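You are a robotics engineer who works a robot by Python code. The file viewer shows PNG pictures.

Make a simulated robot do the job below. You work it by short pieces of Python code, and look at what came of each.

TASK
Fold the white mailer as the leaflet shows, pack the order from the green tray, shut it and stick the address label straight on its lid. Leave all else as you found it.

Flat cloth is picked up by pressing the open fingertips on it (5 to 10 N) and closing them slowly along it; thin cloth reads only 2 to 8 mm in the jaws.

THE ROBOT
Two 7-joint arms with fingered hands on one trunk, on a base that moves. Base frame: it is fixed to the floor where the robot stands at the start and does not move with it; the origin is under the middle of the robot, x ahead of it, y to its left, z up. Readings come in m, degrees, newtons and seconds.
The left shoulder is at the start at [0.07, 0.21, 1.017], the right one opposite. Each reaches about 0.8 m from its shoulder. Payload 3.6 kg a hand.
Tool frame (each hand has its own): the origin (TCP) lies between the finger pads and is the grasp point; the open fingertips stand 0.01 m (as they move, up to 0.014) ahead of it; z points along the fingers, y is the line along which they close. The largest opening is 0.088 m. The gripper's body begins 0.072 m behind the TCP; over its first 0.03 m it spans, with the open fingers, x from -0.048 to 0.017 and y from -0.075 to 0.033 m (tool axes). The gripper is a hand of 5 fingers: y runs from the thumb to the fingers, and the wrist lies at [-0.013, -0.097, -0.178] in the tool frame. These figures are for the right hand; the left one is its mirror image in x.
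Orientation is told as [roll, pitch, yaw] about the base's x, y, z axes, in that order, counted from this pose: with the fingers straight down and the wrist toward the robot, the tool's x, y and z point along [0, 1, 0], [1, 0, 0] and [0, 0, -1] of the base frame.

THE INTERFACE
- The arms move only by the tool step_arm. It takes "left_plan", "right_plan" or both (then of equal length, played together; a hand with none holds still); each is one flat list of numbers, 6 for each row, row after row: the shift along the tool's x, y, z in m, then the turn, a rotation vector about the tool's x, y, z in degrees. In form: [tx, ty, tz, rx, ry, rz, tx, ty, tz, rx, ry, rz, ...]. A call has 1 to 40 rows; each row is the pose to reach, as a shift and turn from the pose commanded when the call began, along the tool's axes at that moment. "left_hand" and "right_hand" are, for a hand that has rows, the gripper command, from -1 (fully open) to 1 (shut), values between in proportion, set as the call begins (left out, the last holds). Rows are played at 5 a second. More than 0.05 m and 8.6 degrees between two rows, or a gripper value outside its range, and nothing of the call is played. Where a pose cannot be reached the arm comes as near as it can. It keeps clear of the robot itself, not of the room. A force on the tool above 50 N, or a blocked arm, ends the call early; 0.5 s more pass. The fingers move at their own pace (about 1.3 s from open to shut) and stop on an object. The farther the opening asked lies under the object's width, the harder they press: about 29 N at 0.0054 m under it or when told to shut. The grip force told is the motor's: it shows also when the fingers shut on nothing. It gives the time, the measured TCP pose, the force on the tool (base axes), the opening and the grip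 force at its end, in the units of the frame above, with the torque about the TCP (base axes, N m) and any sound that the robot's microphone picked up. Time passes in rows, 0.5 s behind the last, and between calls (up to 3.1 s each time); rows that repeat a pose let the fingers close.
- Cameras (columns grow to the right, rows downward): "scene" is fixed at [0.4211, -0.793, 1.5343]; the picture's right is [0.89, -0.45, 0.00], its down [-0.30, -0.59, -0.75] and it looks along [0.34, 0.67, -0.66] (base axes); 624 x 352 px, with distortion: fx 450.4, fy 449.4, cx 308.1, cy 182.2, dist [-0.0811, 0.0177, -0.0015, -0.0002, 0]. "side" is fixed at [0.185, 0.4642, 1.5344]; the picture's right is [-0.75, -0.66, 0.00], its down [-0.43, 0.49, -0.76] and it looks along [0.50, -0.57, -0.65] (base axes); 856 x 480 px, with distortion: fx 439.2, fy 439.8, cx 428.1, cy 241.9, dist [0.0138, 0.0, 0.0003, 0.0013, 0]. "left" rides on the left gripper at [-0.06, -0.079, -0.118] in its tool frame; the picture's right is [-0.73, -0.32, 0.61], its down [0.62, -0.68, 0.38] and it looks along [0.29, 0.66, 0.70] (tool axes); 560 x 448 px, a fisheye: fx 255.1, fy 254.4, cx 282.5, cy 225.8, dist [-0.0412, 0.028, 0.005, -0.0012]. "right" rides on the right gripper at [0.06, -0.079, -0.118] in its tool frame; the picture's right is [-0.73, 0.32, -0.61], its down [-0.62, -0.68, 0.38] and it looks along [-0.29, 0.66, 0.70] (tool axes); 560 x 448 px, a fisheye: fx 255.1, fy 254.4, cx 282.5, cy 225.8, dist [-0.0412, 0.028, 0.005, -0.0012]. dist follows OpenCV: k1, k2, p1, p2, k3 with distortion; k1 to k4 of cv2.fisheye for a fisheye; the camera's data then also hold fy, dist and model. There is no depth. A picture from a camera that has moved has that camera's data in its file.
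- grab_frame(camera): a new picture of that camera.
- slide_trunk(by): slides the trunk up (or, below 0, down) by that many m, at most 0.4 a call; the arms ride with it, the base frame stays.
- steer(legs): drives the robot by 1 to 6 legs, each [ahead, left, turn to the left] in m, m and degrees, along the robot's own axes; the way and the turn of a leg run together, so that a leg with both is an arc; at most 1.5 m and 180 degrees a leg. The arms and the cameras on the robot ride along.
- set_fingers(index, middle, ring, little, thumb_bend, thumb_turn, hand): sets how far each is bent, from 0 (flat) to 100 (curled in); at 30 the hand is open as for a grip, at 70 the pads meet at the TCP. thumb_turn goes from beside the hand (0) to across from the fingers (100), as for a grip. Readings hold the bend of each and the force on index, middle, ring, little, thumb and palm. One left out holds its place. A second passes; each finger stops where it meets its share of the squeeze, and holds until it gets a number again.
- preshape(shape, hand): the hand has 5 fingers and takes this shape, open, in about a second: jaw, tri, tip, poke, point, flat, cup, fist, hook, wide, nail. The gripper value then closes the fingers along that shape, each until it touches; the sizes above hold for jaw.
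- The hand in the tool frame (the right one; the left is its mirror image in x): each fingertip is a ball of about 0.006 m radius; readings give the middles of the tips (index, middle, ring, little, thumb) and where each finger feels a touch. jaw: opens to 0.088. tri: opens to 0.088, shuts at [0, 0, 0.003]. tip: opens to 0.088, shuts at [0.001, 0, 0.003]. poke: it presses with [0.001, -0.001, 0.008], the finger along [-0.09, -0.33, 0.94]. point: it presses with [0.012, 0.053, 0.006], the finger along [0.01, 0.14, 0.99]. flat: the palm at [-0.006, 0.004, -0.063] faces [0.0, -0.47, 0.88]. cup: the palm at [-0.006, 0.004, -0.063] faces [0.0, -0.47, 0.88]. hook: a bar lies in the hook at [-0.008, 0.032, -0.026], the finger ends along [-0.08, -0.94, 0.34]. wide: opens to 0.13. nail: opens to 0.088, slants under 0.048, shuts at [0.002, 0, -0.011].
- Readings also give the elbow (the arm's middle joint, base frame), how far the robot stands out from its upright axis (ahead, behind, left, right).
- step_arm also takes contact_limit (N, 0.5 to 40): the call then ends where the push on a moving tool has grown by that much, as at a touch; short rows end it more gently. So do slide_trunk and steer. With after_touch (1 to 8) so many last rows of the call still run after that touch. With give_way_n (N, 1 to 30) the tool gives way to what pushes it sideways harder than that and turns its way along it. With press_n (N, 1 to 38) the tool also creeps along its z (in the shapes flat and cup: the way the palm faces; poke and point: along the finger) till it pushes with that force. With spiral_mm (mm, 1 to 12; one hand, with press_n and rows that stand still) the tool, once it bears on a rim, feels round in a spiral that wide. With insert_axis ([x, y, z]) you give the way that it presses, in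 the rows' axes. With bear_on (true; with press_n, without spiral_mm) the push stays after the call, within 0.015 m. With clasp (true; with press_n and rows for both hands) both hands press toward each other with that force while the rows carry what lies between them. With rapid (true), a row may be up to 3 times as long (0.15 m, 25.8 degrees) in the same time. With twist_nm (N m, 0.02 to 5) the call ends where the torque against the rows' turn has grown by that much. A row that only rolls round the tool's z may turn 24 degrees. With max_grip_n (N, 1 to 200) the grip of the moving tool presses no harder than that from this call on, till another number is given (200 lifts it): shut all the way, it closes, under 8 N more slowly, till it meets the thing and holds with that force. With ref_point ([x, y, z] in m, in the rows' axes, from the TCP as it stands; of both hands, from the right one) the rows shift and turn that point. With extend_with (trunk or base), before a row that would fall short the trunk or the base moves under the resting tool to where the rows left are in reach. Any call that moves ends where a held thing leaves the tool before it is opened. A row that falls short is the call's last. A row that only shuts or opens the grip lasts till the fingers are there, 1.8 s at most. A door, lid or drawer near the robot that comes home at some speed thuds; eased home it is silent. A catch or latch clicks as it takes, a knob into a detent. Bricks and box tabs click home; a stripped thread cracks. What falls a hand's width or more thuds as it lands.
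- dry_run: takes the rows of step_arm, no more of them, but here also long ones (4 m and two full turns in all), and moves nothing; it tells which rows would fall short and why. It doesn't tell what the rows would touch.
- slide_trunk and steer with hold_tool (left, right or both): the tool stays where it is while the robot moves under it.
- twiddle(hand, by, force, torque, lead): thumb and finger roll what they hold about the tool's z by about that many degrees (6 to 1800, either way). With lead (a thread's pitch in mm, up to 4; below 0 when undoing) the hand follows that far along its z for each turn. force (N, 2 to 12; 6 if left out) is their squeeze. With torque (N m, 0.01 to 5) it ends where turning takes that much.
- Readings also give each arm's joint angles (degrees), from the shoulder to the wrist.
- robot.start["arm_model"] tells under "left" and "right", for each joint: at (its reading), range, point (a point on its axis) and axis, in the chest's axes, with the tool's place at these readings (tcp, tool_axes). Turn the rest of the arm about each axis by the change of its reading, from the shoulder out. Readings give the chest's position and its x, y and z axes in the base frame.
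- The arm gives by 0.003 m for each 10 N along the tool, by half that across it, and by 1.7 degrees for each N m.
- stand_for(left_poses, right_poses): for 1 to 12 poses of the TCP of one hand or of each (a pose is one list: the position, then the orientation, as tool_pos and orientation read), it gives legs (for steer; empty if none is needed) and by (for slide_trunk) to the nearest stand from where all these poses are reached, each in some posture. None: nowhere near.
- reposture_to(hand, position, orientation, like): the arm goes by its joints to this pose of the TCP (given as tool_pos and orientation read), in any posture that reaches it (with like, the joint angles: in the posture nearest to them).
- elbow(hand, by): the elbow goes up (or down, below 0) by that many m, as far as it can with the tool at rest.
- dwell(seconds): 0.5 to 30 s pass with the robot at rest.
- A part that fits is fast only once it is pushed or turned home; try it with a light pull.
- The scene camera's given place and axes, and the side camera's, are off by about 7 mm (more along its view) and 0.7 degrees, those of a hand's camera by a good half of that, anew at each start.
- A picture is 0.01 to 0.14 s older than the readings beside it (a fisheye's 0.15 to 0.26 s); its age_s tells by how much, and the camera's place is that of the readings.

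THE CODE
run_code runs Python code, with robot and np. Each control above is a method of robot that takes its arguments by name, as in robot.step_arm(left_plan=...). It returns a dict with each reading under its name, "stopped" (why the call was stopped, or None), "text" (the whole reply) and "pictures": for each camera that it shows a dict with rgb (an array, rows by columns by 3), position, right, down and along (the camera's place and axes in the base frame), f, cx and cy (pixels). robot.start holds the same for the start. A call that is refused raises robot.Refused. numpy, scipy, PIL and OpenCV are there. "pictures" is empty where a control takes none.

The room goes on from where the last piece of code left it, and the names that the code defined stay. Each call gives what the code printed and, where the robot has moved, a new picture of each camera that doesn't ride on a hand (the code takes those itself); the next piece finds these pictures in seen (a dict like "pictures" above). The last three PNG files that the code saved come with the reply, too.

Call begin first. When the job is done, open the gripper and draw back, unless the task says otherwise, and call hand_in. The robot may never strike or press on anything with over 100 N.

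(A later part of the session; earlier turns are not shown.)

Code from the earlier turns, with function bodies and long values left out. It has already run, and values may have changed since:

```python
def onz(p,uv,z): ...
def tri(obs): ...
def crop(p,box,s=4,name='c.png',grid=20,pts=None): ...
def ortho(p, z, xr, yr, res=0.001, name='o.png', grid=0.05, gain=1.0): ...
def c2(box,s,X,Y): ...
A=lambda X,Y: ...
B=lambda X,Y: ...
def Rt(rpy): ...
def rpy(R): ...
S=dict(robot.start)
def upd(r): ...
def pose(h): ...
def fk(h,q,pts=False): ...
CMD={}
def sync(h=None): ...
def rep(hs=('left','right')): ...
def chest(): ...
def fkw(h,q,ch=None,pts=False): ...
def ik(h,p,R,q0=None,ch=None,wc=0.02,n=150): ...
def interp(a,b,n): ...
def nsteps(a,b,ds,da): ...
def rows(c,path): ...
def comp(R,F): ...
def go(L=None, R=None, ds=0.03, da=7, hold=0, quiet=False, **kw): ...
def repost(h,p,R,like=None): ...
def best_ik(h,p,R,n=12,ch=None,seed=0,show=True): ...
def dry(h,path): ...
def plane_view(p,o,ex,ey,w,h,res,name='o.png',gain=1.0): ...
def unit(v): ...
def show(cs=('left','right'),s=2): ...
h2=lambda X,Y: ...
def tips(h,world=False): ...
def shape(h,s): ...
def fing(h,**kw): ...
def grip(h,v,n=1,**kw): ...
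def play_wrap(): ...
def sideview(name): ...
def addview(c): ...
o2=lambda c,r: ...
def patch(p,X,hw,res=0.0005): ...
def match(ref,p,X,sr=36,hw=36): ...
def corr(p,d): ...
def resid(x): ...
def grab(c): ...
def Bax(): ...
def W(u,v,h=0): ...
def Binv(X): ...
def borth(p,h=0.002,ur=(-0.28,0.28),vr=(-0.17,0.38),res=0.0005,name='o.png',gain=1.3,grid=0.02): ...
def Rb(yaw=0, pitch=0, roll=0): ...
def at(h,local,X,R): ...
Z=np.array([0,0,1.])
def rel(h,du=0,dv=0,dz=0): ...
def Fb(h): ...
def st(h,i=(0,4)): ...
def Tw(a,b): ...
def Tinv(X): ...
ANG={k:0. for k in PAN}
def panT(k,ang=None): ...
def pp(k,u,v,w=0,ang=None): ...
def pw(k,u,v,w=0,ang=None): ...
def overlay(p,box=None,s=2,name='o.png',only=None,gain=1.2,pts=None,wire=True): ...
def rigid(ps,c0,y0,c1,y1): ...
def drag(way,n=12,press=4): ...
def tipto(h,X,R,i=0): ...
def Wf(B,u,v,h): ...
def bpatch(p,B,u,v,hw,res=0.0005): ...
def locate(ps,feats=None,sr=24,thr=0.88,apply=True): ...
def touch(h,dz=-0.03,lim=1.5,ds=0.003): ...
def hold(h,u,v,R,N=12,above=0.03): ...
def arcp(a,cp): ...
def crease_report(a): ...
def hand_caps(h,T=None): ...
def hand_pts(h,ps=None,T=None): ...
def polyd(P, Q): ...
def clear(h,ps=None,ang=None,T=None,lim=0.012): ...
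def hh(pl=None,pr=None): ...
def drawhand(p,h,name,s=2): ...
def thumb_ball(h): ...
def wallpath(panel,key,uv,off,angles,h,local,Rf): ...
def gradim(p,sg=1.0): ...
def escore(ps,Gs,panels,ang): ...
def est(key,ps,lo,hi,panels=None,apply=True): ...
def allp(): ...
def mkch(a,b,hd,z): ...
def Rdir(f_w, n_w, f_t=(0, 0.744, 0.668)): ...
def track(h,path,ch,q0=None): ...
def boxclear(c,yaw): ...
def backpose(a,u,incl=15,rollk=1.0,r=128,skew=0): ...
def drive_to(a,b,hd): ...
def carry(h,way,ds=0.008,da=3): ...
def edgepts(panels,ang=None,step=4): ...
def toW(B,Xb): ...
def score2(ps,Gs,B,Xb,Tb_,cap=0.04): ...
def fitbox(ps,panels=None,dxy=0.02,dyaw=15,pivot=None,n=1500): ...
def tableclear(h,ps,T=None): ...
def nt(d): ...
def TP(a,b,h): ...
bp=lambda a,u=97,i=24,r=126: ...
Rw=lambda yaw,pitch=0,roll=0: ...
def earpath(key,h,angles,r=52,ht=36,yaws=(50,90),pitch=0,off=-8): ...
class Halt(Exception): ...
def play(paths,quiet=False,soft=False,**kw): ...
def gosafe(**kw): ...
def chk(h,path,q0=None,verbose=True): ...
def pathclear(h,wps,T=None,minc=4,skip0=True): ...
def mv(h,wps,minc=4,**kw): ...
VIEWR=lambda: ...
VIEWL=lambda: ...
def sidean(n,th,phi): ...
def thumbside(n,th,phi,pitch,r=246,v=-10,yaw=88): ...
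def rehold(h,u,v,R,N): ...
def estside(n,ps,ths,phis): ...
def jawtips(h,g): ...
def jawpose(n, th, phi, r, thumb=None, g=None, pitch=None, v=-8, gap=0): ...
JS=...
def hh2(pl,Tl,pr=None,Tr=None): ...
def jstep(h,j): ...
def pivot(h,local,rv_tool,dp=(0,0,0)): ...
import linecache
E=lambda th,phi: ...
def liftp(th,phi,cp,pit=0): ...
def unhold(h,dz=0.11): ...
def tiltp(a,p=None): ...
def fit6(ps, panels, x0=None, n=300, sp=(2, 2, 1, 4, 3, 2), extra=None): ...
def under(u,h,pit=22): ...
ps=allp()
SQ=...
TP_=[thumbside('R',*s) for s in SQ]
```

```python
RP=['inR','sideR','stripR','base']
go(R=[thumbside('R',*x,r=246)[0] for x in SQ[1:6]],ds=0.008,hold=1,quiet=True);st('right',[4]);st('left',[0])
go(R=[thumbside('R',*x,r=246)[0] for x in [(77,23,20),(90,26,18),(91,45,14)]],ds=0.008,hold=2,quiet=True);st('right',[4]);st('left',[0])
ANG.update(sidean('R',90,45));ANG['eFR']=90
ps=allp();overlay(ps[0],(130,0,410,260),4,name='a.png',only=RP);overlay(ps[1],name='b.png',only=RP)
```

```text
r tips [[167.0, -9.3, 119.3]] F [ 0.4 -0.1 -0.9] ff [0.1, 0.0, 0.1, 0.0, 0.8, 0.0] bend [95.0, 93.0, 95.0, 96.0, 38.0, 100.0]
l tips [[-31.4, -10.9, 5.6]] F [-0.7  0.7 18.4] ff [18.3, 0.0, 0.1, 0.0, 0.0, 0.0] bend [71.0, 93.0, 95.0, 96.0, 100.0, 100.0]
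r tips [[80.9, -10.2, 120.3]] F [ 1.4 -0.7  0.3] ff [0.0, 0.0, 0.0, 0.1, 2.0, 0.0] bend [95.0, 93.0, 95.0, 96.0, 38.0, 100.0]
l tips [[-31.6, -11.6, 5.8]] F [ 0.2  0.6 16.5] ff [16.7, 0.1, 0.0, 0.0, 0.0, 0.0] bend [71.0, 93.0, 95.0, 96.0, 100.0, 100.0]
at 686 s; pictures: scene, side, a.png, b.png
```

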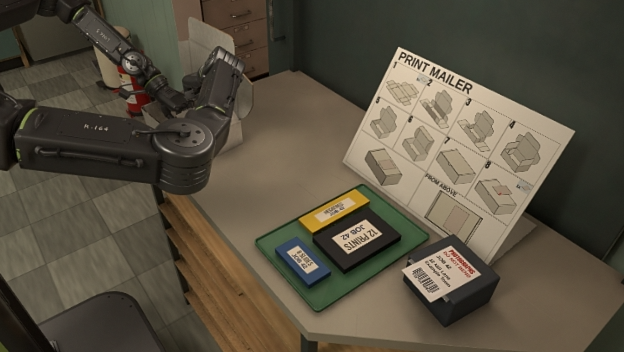

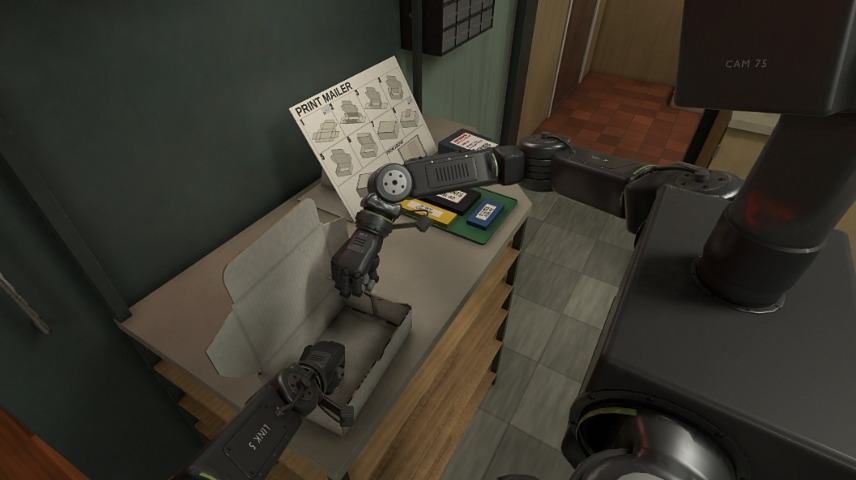

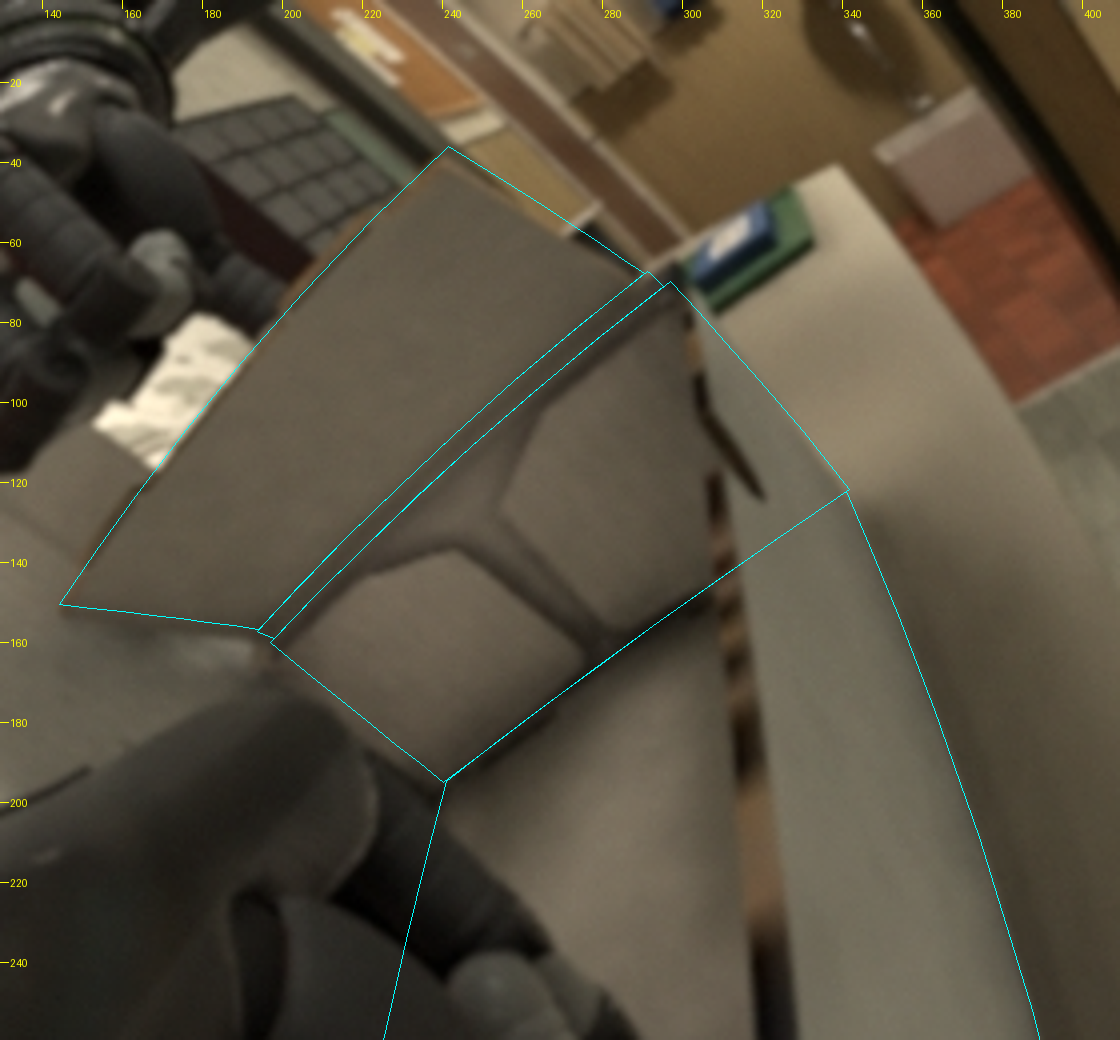

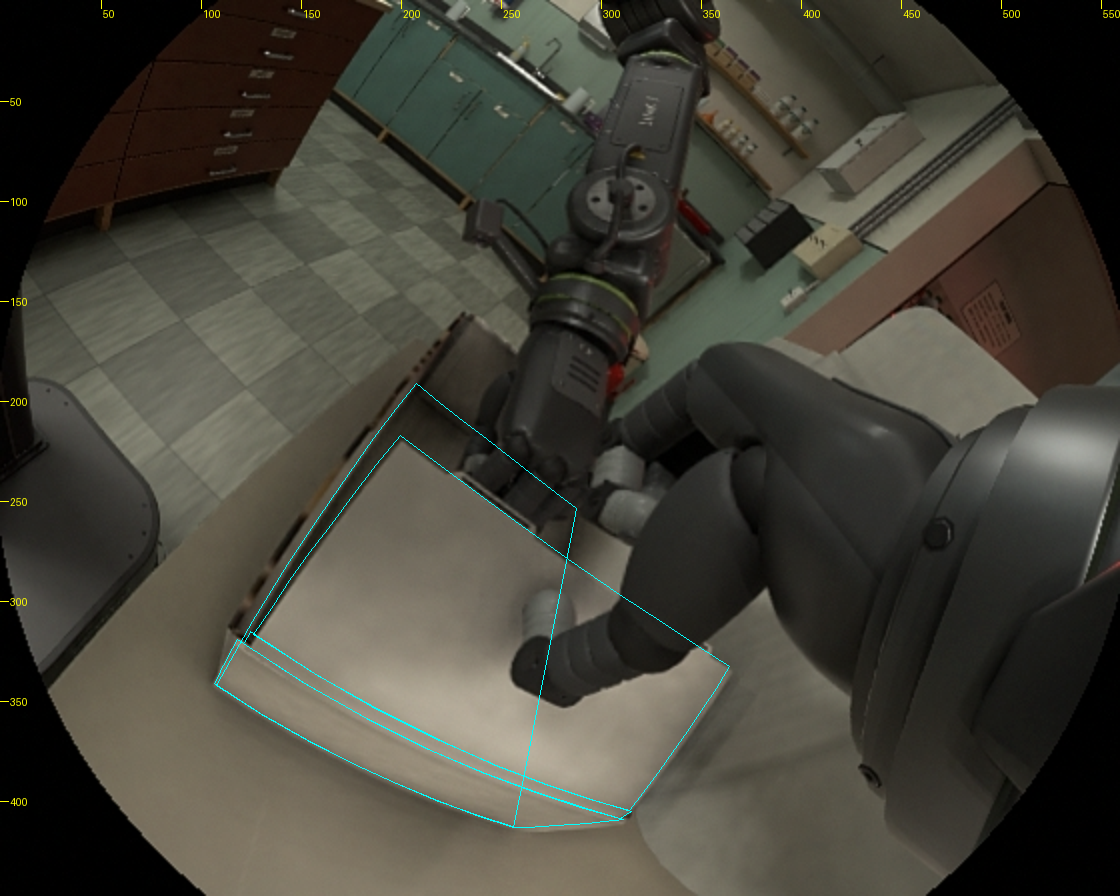

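```python
go(R=[thumbside('R',*x,r=245)[0] for x in [(91,62,10),(91,80,4),(91,95,0),(91,106,-4)]],ds=0.007,hold=2,quiet=True);st('right',[4]);st('left',[0])
ANG.update(sidean('R',90,103));overlay(grab('right'),name='b.png',only=RP)
go(R=[thumbside('R',*x,r=245)[0] for x in [(91,90,0),(90,70,6),(85,55,12),(72,45,16),(58,40,20),(45,35,20)]],ds=0.012,hold=2,quiet=True);st('right',[4])
ps=allp();estside('R',ps,range(50,92,2),range(30,100,3));overlay(ps[0],(130,0,410,260),4,name='a.png',only=RP);overlay(ps[1],name='c.png',only=RP)
```

```text
r tips [[55.0, -9.9, 67.4]] F [ 0.8 -1.1  0.8] ff [0.0, 0.0, 0.1, 0.0, 1.5, 0.1] bend [95.0, 93.0, 95.0, 96.0, 38.0, 100.0]
l tips [[-31.8, -11.0, 4.8]] F [-4.1 -1.5 18.1] ff [18.1, 0.0, 0.1, 0.0, 0.0, 0.0] bend [70.0, 93.0, 95.0, 96.0, 100.0, 100.0]
r tips [[189.2, -8.1, 104.3]] F [ 0.3 -0.9  0. ] ff [0.0, 0.0, 0.0, 0.0, 0.0, 0.0] bend [95.0, 93.0, 95.0, 96.0, 38.0, 100.0]
[(np.float64(19.6), 66, 63), (np.float64(19.4), 64, 63), (np.float64(19.3), 66, 60), (np.float64(19.2), 68, 63)]
at 695 s; pictures: scene, side, b.png, a.png, c.png
```

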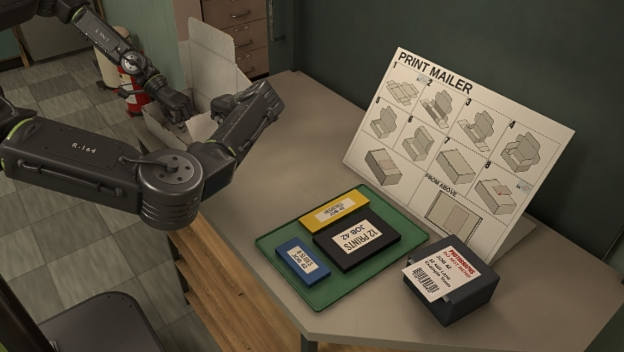

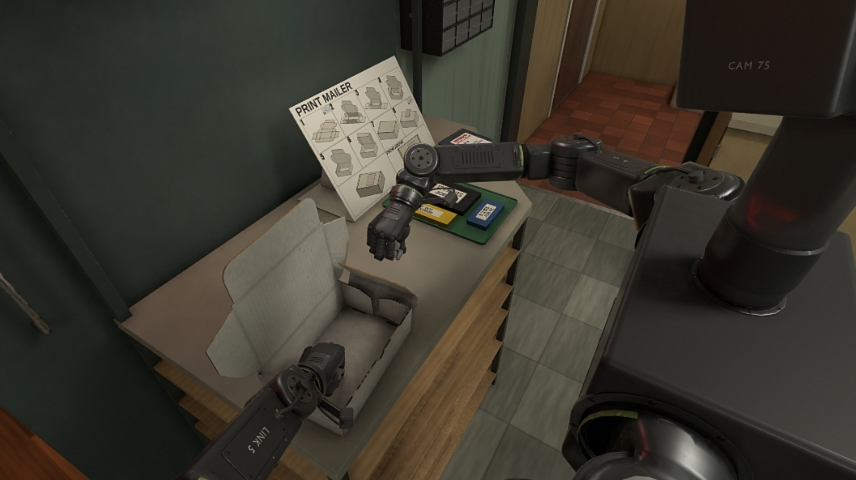

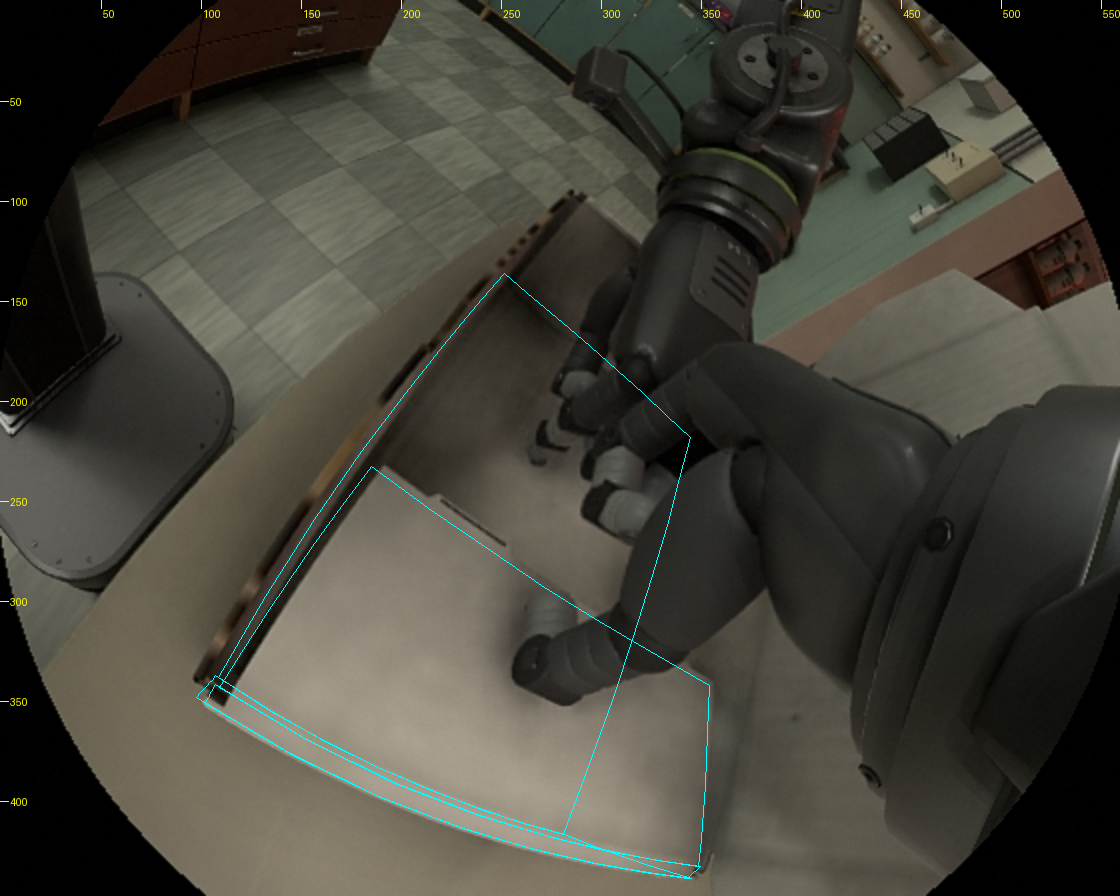

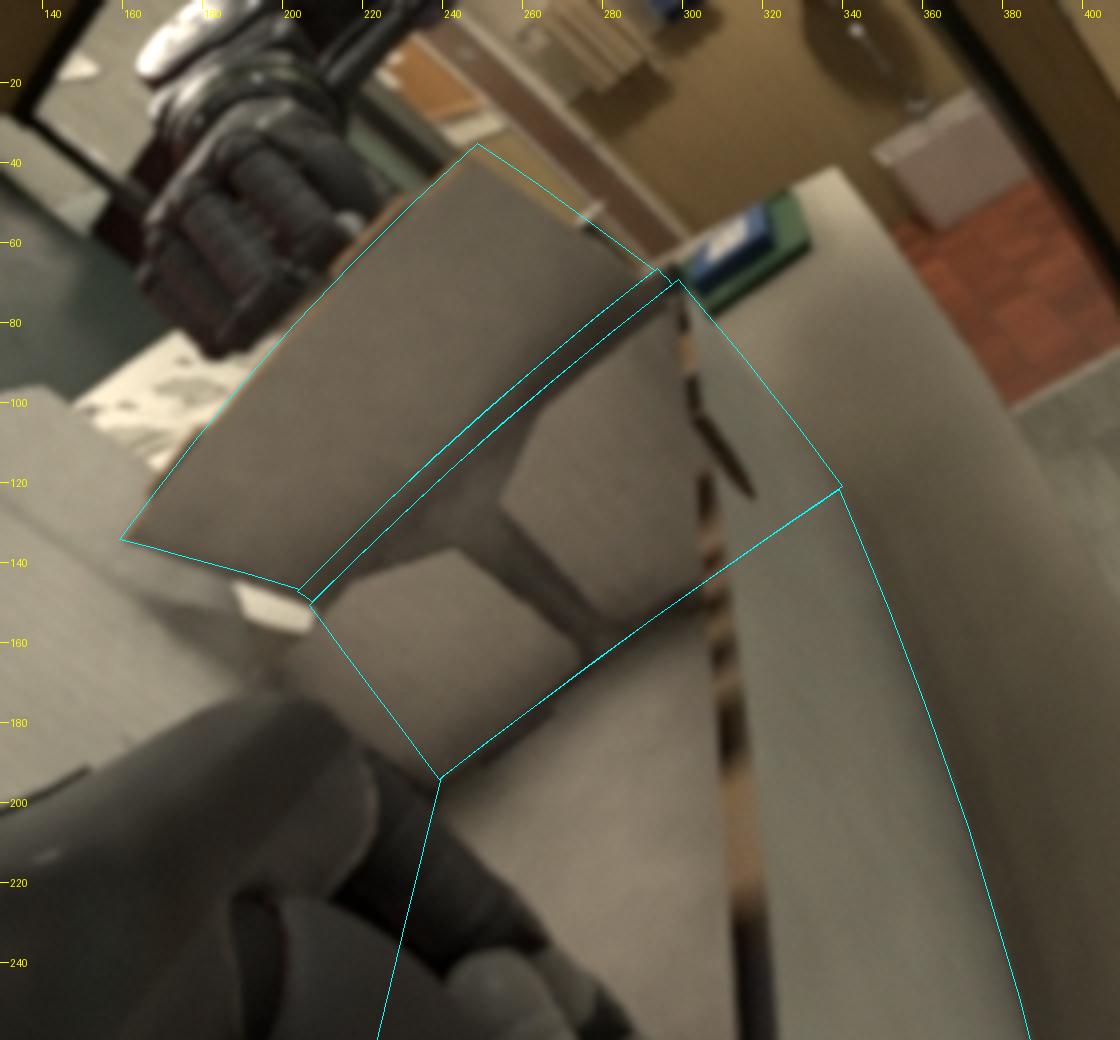

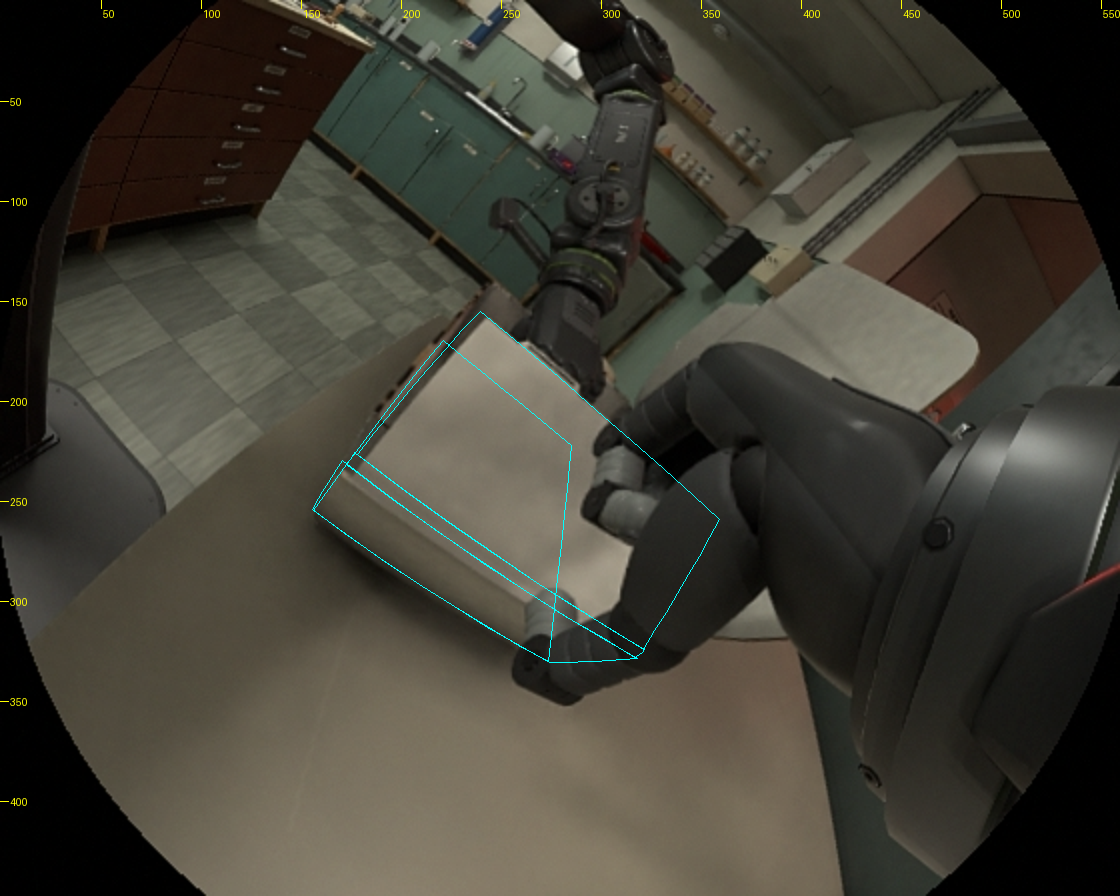

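```python
mv('right',rel('right',du=0.05,dz=0.03))
shape('right','jaw');grip('right',-0.5,2,max_grip_n=14)
print(np.round(tips('right')*1000),np.round(jawtips('right',-0.5)*1000))
JP=[jawpose('R',**k) for k in JS];o=chk('right',[j[0] for j in JP],verbose=False)
for k,(ps_,an,g,pit),oo in zip(JS,JP,o): print(k['phi'],round(g,2),round(pit),nt(clear('right',ps_,an,jawtips('right',g),lim=0.005)),hh2(None,None,ps_,jawtips('right',g))[0],oo)
```

```text
[[  5.  38.   3.]
 [ -9.  38.   3.]
 [-23.  41.   1.]
 [-35.  37. -11.]
 [  0. -40.   2.]] [[  5.  38.   3.]
 [ -9.  38.   3.]
 [-23.  40.   1.]
 [-35.  38. -13.]
 [  0. -38.   3.]]
55 -0.5 38 {'inR/i3': 0, 'inR/m3': 0, 'inR/r3': 1} 151 ([45, 42, -47, 75, 132, -75, -86], np.float64(0.0), 6)
62 -0.5 36 {'inR/i3': 0, 'inR/m3': 0, 'inR/r3': 1} 134 ([46, 42, -48, 78, 129, -72, -83], np.float64(0.0), 8)
68 -0.5 32 {'inR/i3': 0, 'inR/m3': 0, 'inR/r3': 2} 106 ([47, 40, -51, 82, 124, -68, -78], np.float64(0.0), 12)
76 -0.5 28 {'inR/i3': 0, 'inR/m3': 0, 'inR/r3': 2} 79 ([49, 38, -54, 84, 119, -65, -74], np.float64(0.0), 16)
92 -0.5 22 {'inR/i3': 0, 'inR/m3': 0, 'inR/r3': 2} 73 ([53, 39, -60, 85, 115, -63, -70], np.float64(0.0), 18)
103 -0.41 20 {'inR/i3': 0, 'inR/m3': 0, 'inR/r3': 2} 71 ([54, 39, -62, 85, 114, -62, -69], np.float64(0.0), 19)
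113 -0.22 17 {'inR/i3': 0, 'inR/m3': 0, 'sideR/t3': 2, 'inR/r3': 2, 'eFR/t3': 4} 72 ([56, 39, -65, 85, 112, -61, -67], np.float64(0.0), 19)
124 -0.08 13 {'inR/i3': 0, 'inR/m3': 0, 'sideR/t3': 1, 'inR/r3': 1, 'eFR/t3': 3} 72 ([60, 39, -70, 86, 110, -60, -64], np.float64(0.0), 20)
135 0.04 7 {'inR/i3': 0, 'inR/m3': 0, 'sideR/t3': 1, 'inR/r3': 1, 'eFR/t3': 3} 72 ([64, 38, -75, 87, 107, -60, -60], np.float64(0.0), 21)
145 0.19 4 {'sideR/t3': 0, 'inR/i3': 0, 'inR/m3': 0, 'inR/r3': 0, 'eFR/t3': 2} 73 ([66, 38, -78, 87, 105, -60, -58], np.float64(0.0), 21)
154 0.33 3 {'sideR/t3': 0, 'inR/i3': 0, 'inR/m3': 0, 'inR/r3': 0, 'eFR/t3': 2} 75 ([66, 38, -79, 87, 105, -60, -57], np.float64(0.0), 21)
162 0.45 2 {'inR/r3': -1, 'sideR/t3': 0, 'inR/i3': 0, 'inR/m3': 0, 'eFR/t3': 2} 78 ([66, 38, -80, 87, 104, -60, -57], np.float64(0.0), 21)
170 0.59 2 {'inR/r3': -1, 'sideR/t3': 0, 'inR/i3': 0, 'inR/m3': 0, 'eFR/t3': 2, 'inR/l3': 3} 81 ([67, 38, -80, 86, 104, -60, -57], np.float64(0.0), 21)
178 0.72 -1 {'inR/r3': -1, 'sideR/t3': 0, 'inR/i3': 0, 'inR/m3': 0, 'eFR/t3': 2, 'inR/l3': 2, 'eBR/r3': 3, 'inR/l2': 3, 'sideR/t2': 4, 'eBR/m3': 5} 84 ([68, 38, -82, 87, 103, -60, -55], np.float64(0.0), 21)
at 699 s; pictures: scene, side
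```

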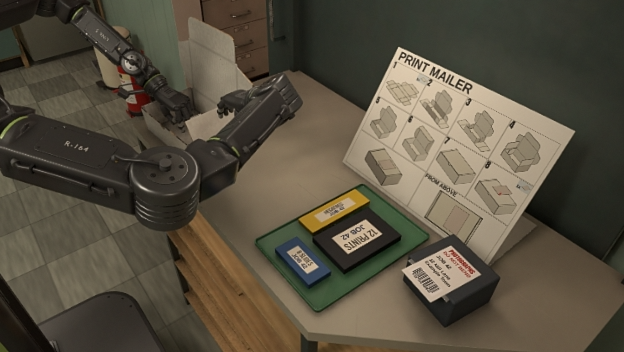

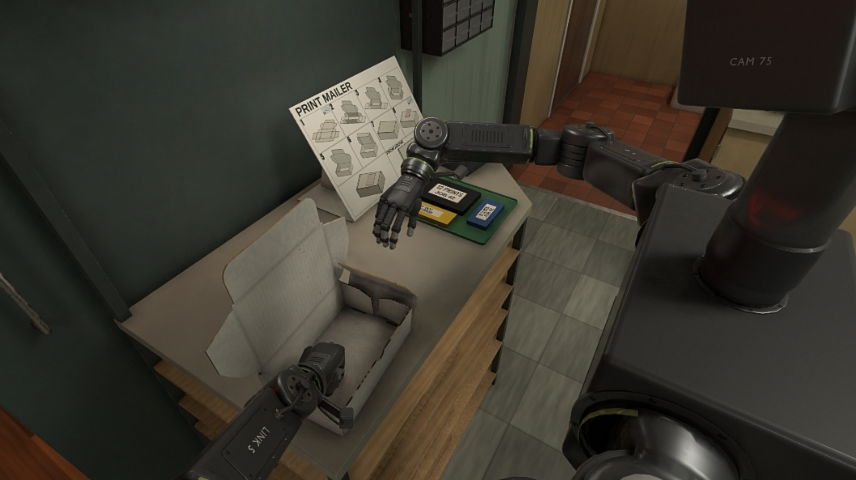

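```python
mv('right',JP[0][0],ds=0.015)
go(R=[j[0] for j in JP[1:5]],ds=0.007,hold=1,quiet=True);st('right',[0,4])
for j in JP[5:11]: jstep('right',j)
ANG.update(JP[10][1]);ps=allp();overlay(ps[0],(130,0,410,260),4,name='a.png',only=RP);overlay(ps[1],name='c.png',only=RP);st('left',[0])
```

```text
r tips [[62.2, -13.8, 79.5], [135.7, -10.8, 49.8]] F [1.2 1.4 1.2] ff [0.1, 1.2, 0.0, 0.0, 0.1, 0.0] bend [40.0, 40.0, 40.0, 42.0, 40.0, 99.0]
r tips [[60.5, -13.8, 70.5], [133.1, -9.5, 45.1]] F [-0.  -0.8  0.2] ff [0.0, 1.0, 0.1, 0.0, 0.1, 0.1] bend [41.0, 41.0, 41.0, 42.0, 42.0, 99.0]
r tips [[64.4, -12.6, 62.8], [129.8, -9.7, 43.7]] F [1.2 0.6 1.9] ff [0.1, 1.3, 0.1, 0.0, 0.1, 0.0] bend [45.0, 46.0, 46.0, 45.0, 46.0, 99.0]
r tips [[68.6, -12.7, 52.0], [128.8, -10.1, 40.1]] F [0.3 0.4 2.4] ff [0.8, 1.5, 0.0, 0.0, 0.0, 0.1] bend [48.0, 48.0, 48.0, 48.0, 48.0, 100.0]
r tips [[72.9, -12.6, 45.6], [127.7, -9.1, 38.8]] F [-1.6 -1.2  1.7] ff [0.6, 2.1, 0.0, 0.1, 0.0, 0.0] bend [51.0, 50.0, 51.0, 51.0, 50.0, 100.0]
r tips [[80.4, -13.6, 38.4], [122.3, -9.3, 36.3]] F [-1.   0.2  2.6] ff [1.8, 1.1, 0.0, 0.0, 2.7, 0.0] bend [55.0, 55.0, 56.0, 60.0, 56.0, 100.0]
r tips [[85.0, -13.2, 34.6], [123.3, -8.9, 32.8]] F [-0.4  0.7  2.9] ff [1.3, 0.5, 0.1, 0.0, 1.0, 0.1] bend [58.0, 57.0, 57.0, 62.0, 57.0, 100.0]
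l tips [[-31.3, -10.1, 6.5]] F [-3.5 -2.6 17.6] ff [17.9, 0.0, 0.0, 0.0, 0.0, 0.1] bend [69.0, 93.0, 95.0, 96.0, 100.0, 100.0]
at 711 s; pictures: scene, side, a.png, c.png
```

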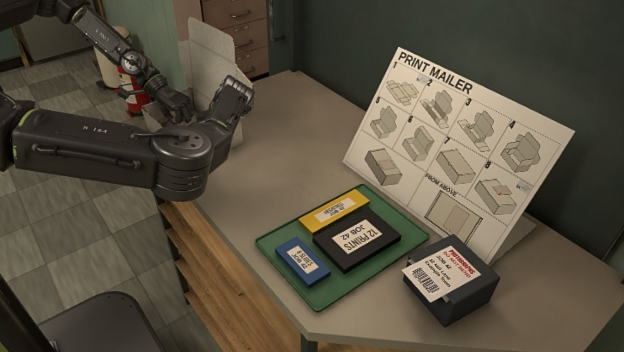

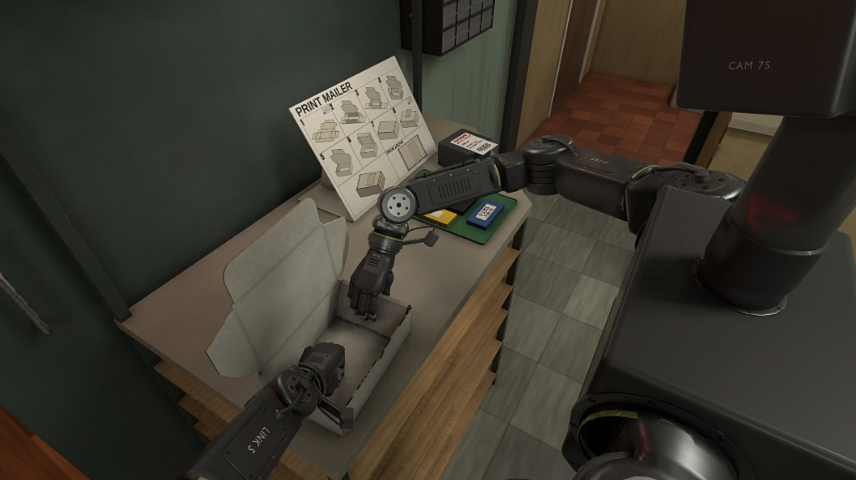

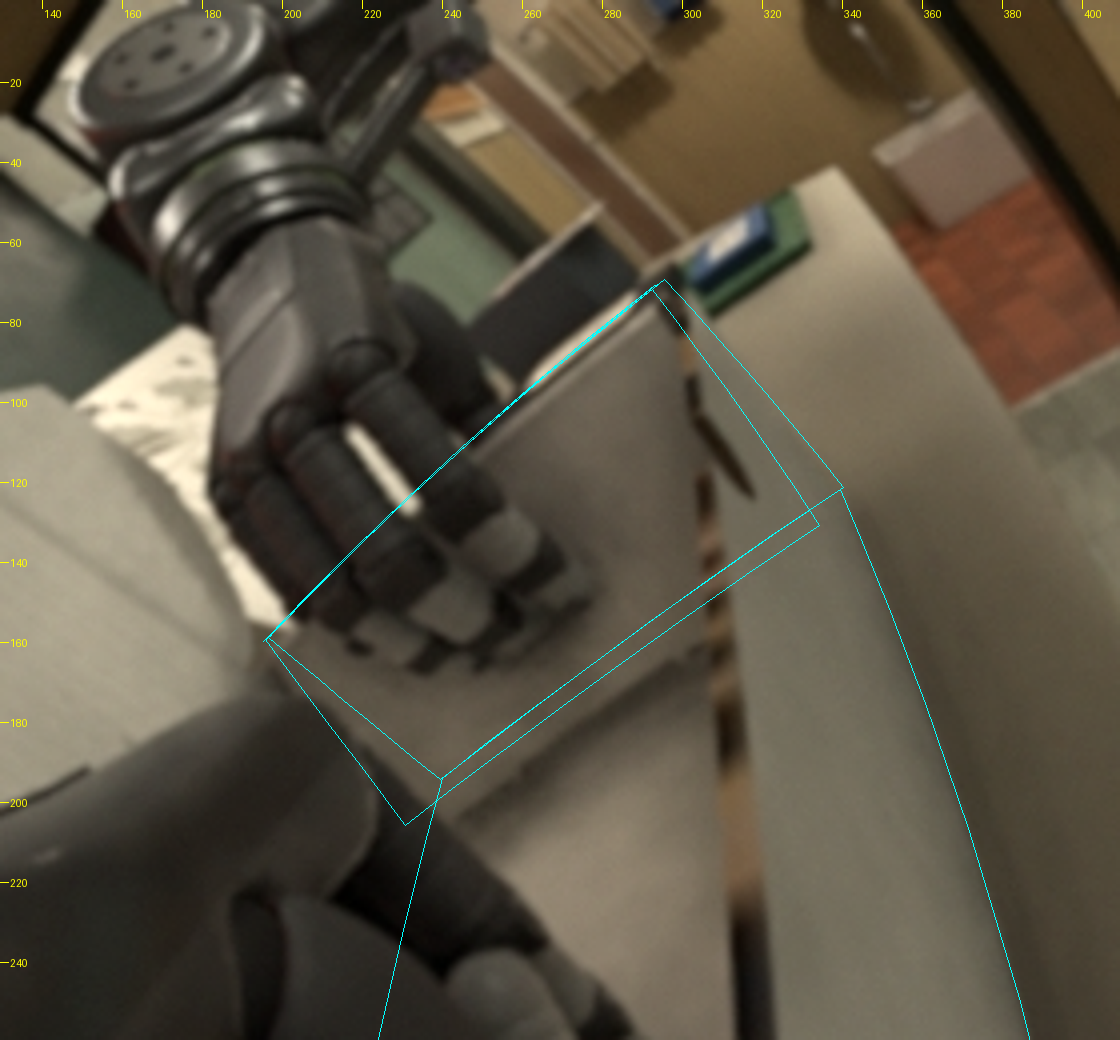

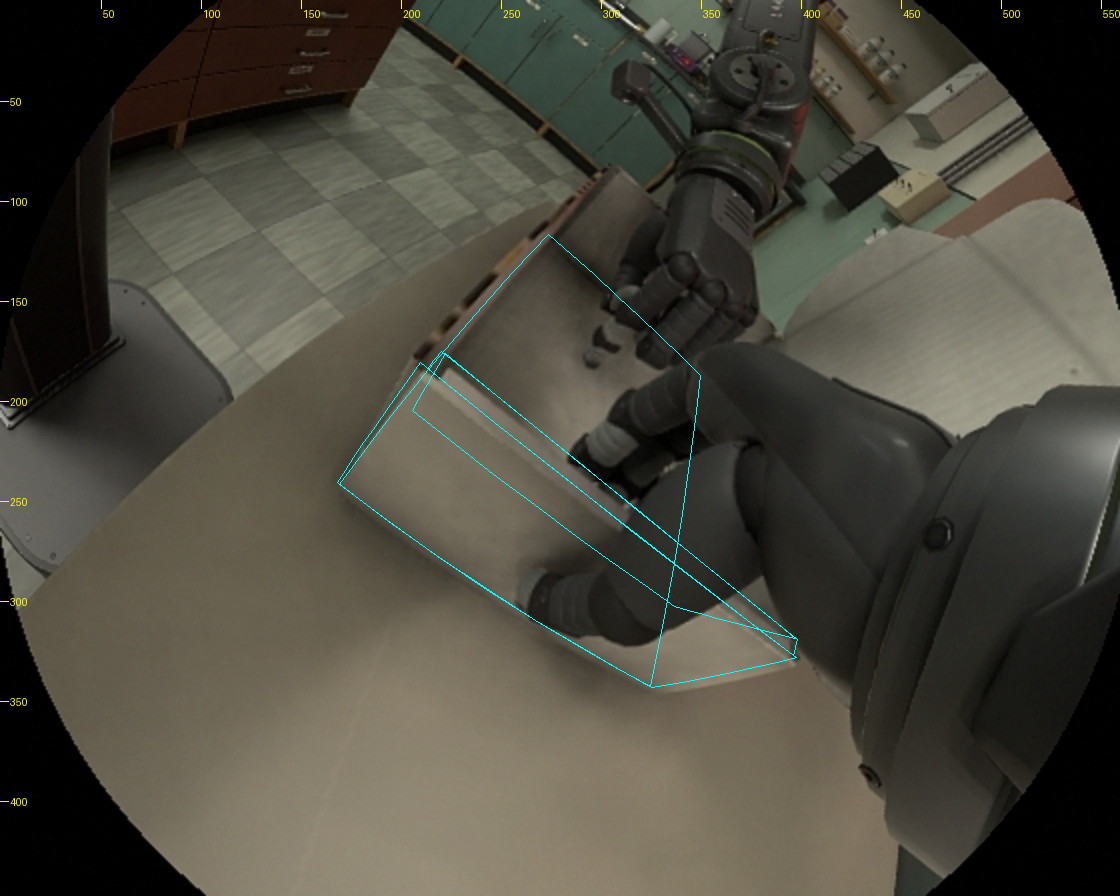

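```python
T=jawtips('right',0.35);Rr=Rb(89,-2)
pr=at('right',T[4],W(0.1255,-0.008,0.020),Rr)
r=go(R=pr,right_hand=0.35,ds=0.004,da=3,hold=1,quiet=True,soft=True);st('right',[0,4])
overlay(grab('left'),(130,0,410,260),4,name='a.png',wire=False)
r=go(R=rel('right',du=0.004,dz=0.001),right_hand=1,max_grip_n=30,ds=0.002,hold=5,quiet=True,soft=True);st('right',[0,4]);print(S['right_gripper_width'],S['right_grasp_force'])
overlay(grab('left'),(130,0,410,260),4,name='b.png',wire=False);st('left',[0])
```

```text
r tips [[83.6, -12.1, 16.6], [122.7, -7.8, 18.2]] F [-2.2 -0.9  3.2] ff [1.7, 1.4, 0.0, 0.4, 0.3, 0.1] bend [57.0, 57.0, 56.0, 63.0, 58.0, 100.0]
r tips [[104.3, -9.6, 16.1], [120.9, -7.0, 17.9]] F [ 7.5 -1.   0.1] ff [10.2, 4.8, 1.5, 0.2, 24.3, 0.0] bend [70.0, 70.0, 68.0, 68.0, 64.0, 100.0]
0.0112 28.8
l tips [[-31.8, -11.1, 6.0]] F [-5.1 -1.5 17.8] ff [18.1, 0.0, 0.1, 0.0, 0.0, 0.1] bend [70.0, 93.0, 95.0, 96.0, 100.0, 100.0]
at 715 s; pictures: scene, side, a.png, b.png
```

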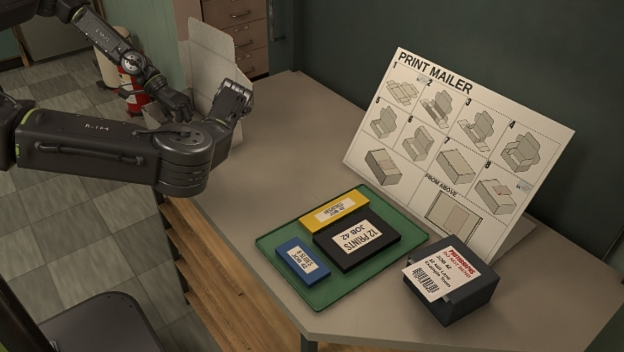

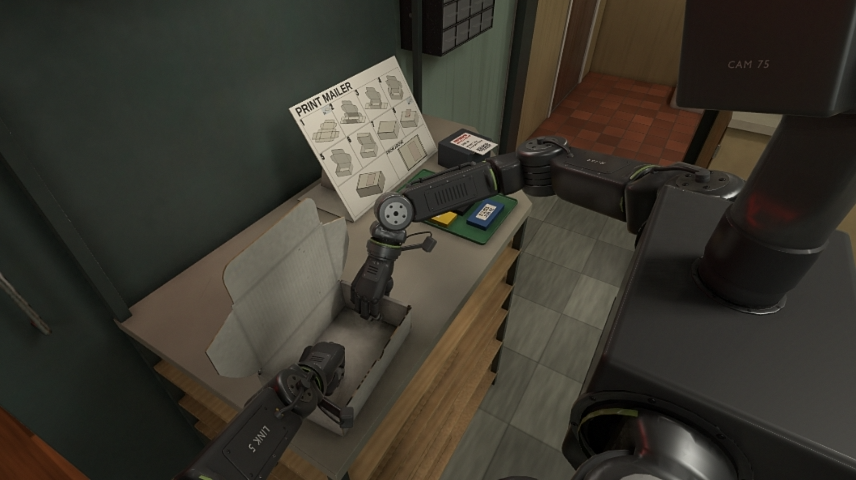

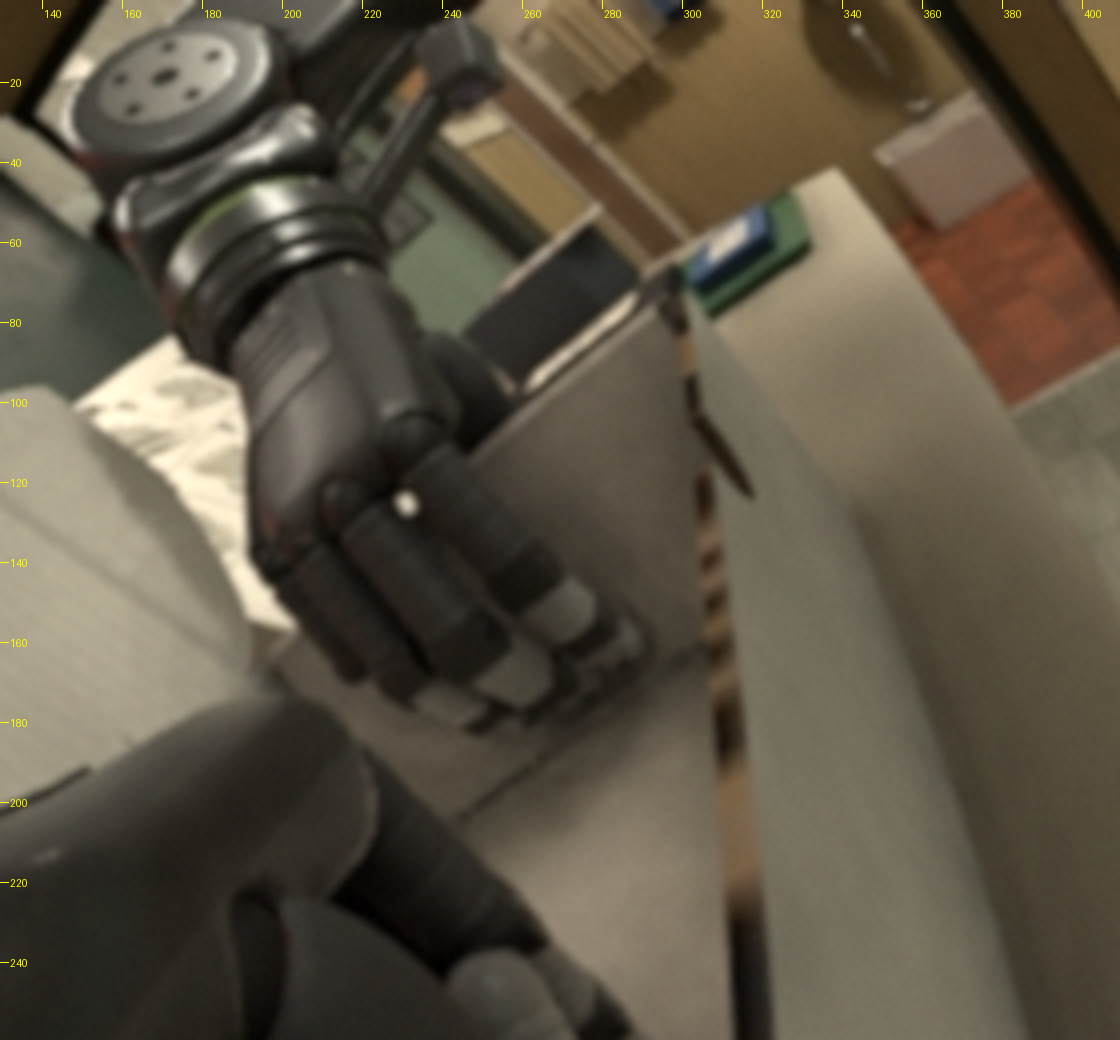

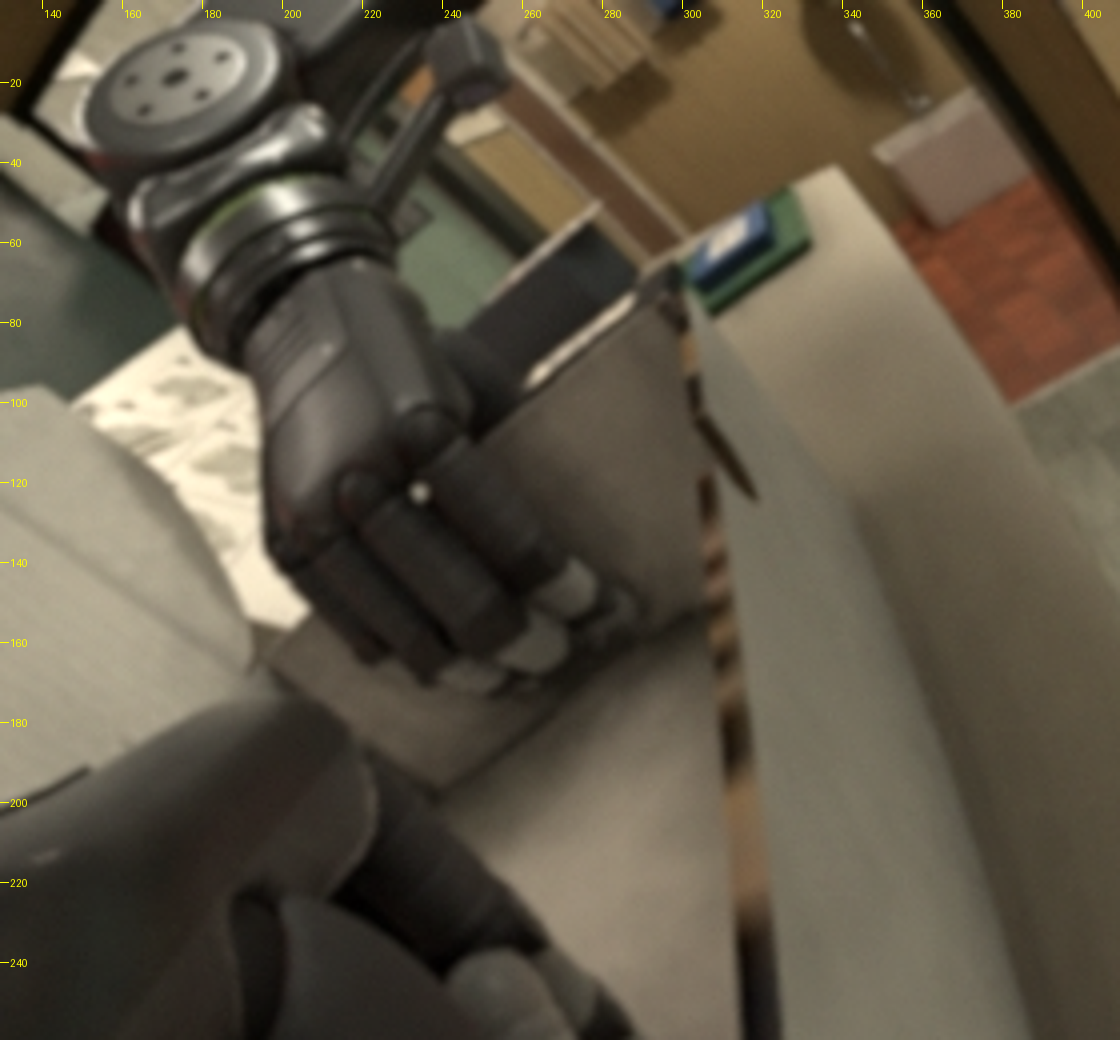

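```python
r=go(R=rel('right',du=0.0012),hold=3,quiet=True,soft=True);st('right',[0,4]);print(S['right_gripper_width'])
r=grip('right',0.45,2,soft=True); st('right',[0,4])
overlay(grab('left'),(130,0,410,260),4,name='b.png',wire=False)
```

```text
r tips [[104.9, -9.7, 15.3], [121.1, -7.1, 18.0]] F [ 6.  -0.5  0.1] ff [11.0, 5.0, 1.9, 0.2, 23.3, 0.1] bend [70.0, 69.0, 68.0, 68.0, 64.0, 100.0]
0.0113
>> heard: click, click
r tips [[92.6, -10.3, 16.5], [129.3, -6.1, 18.4]] F [-0.2  0.6  0.2] ff [0.1, 0.0, 0.0, 0.1, 0.1, 0.1] bend [59.0, 59.0, 59.0, 59.0, 58.0, 100.0]
at 718 s; pictures: scene, side, b.png
```

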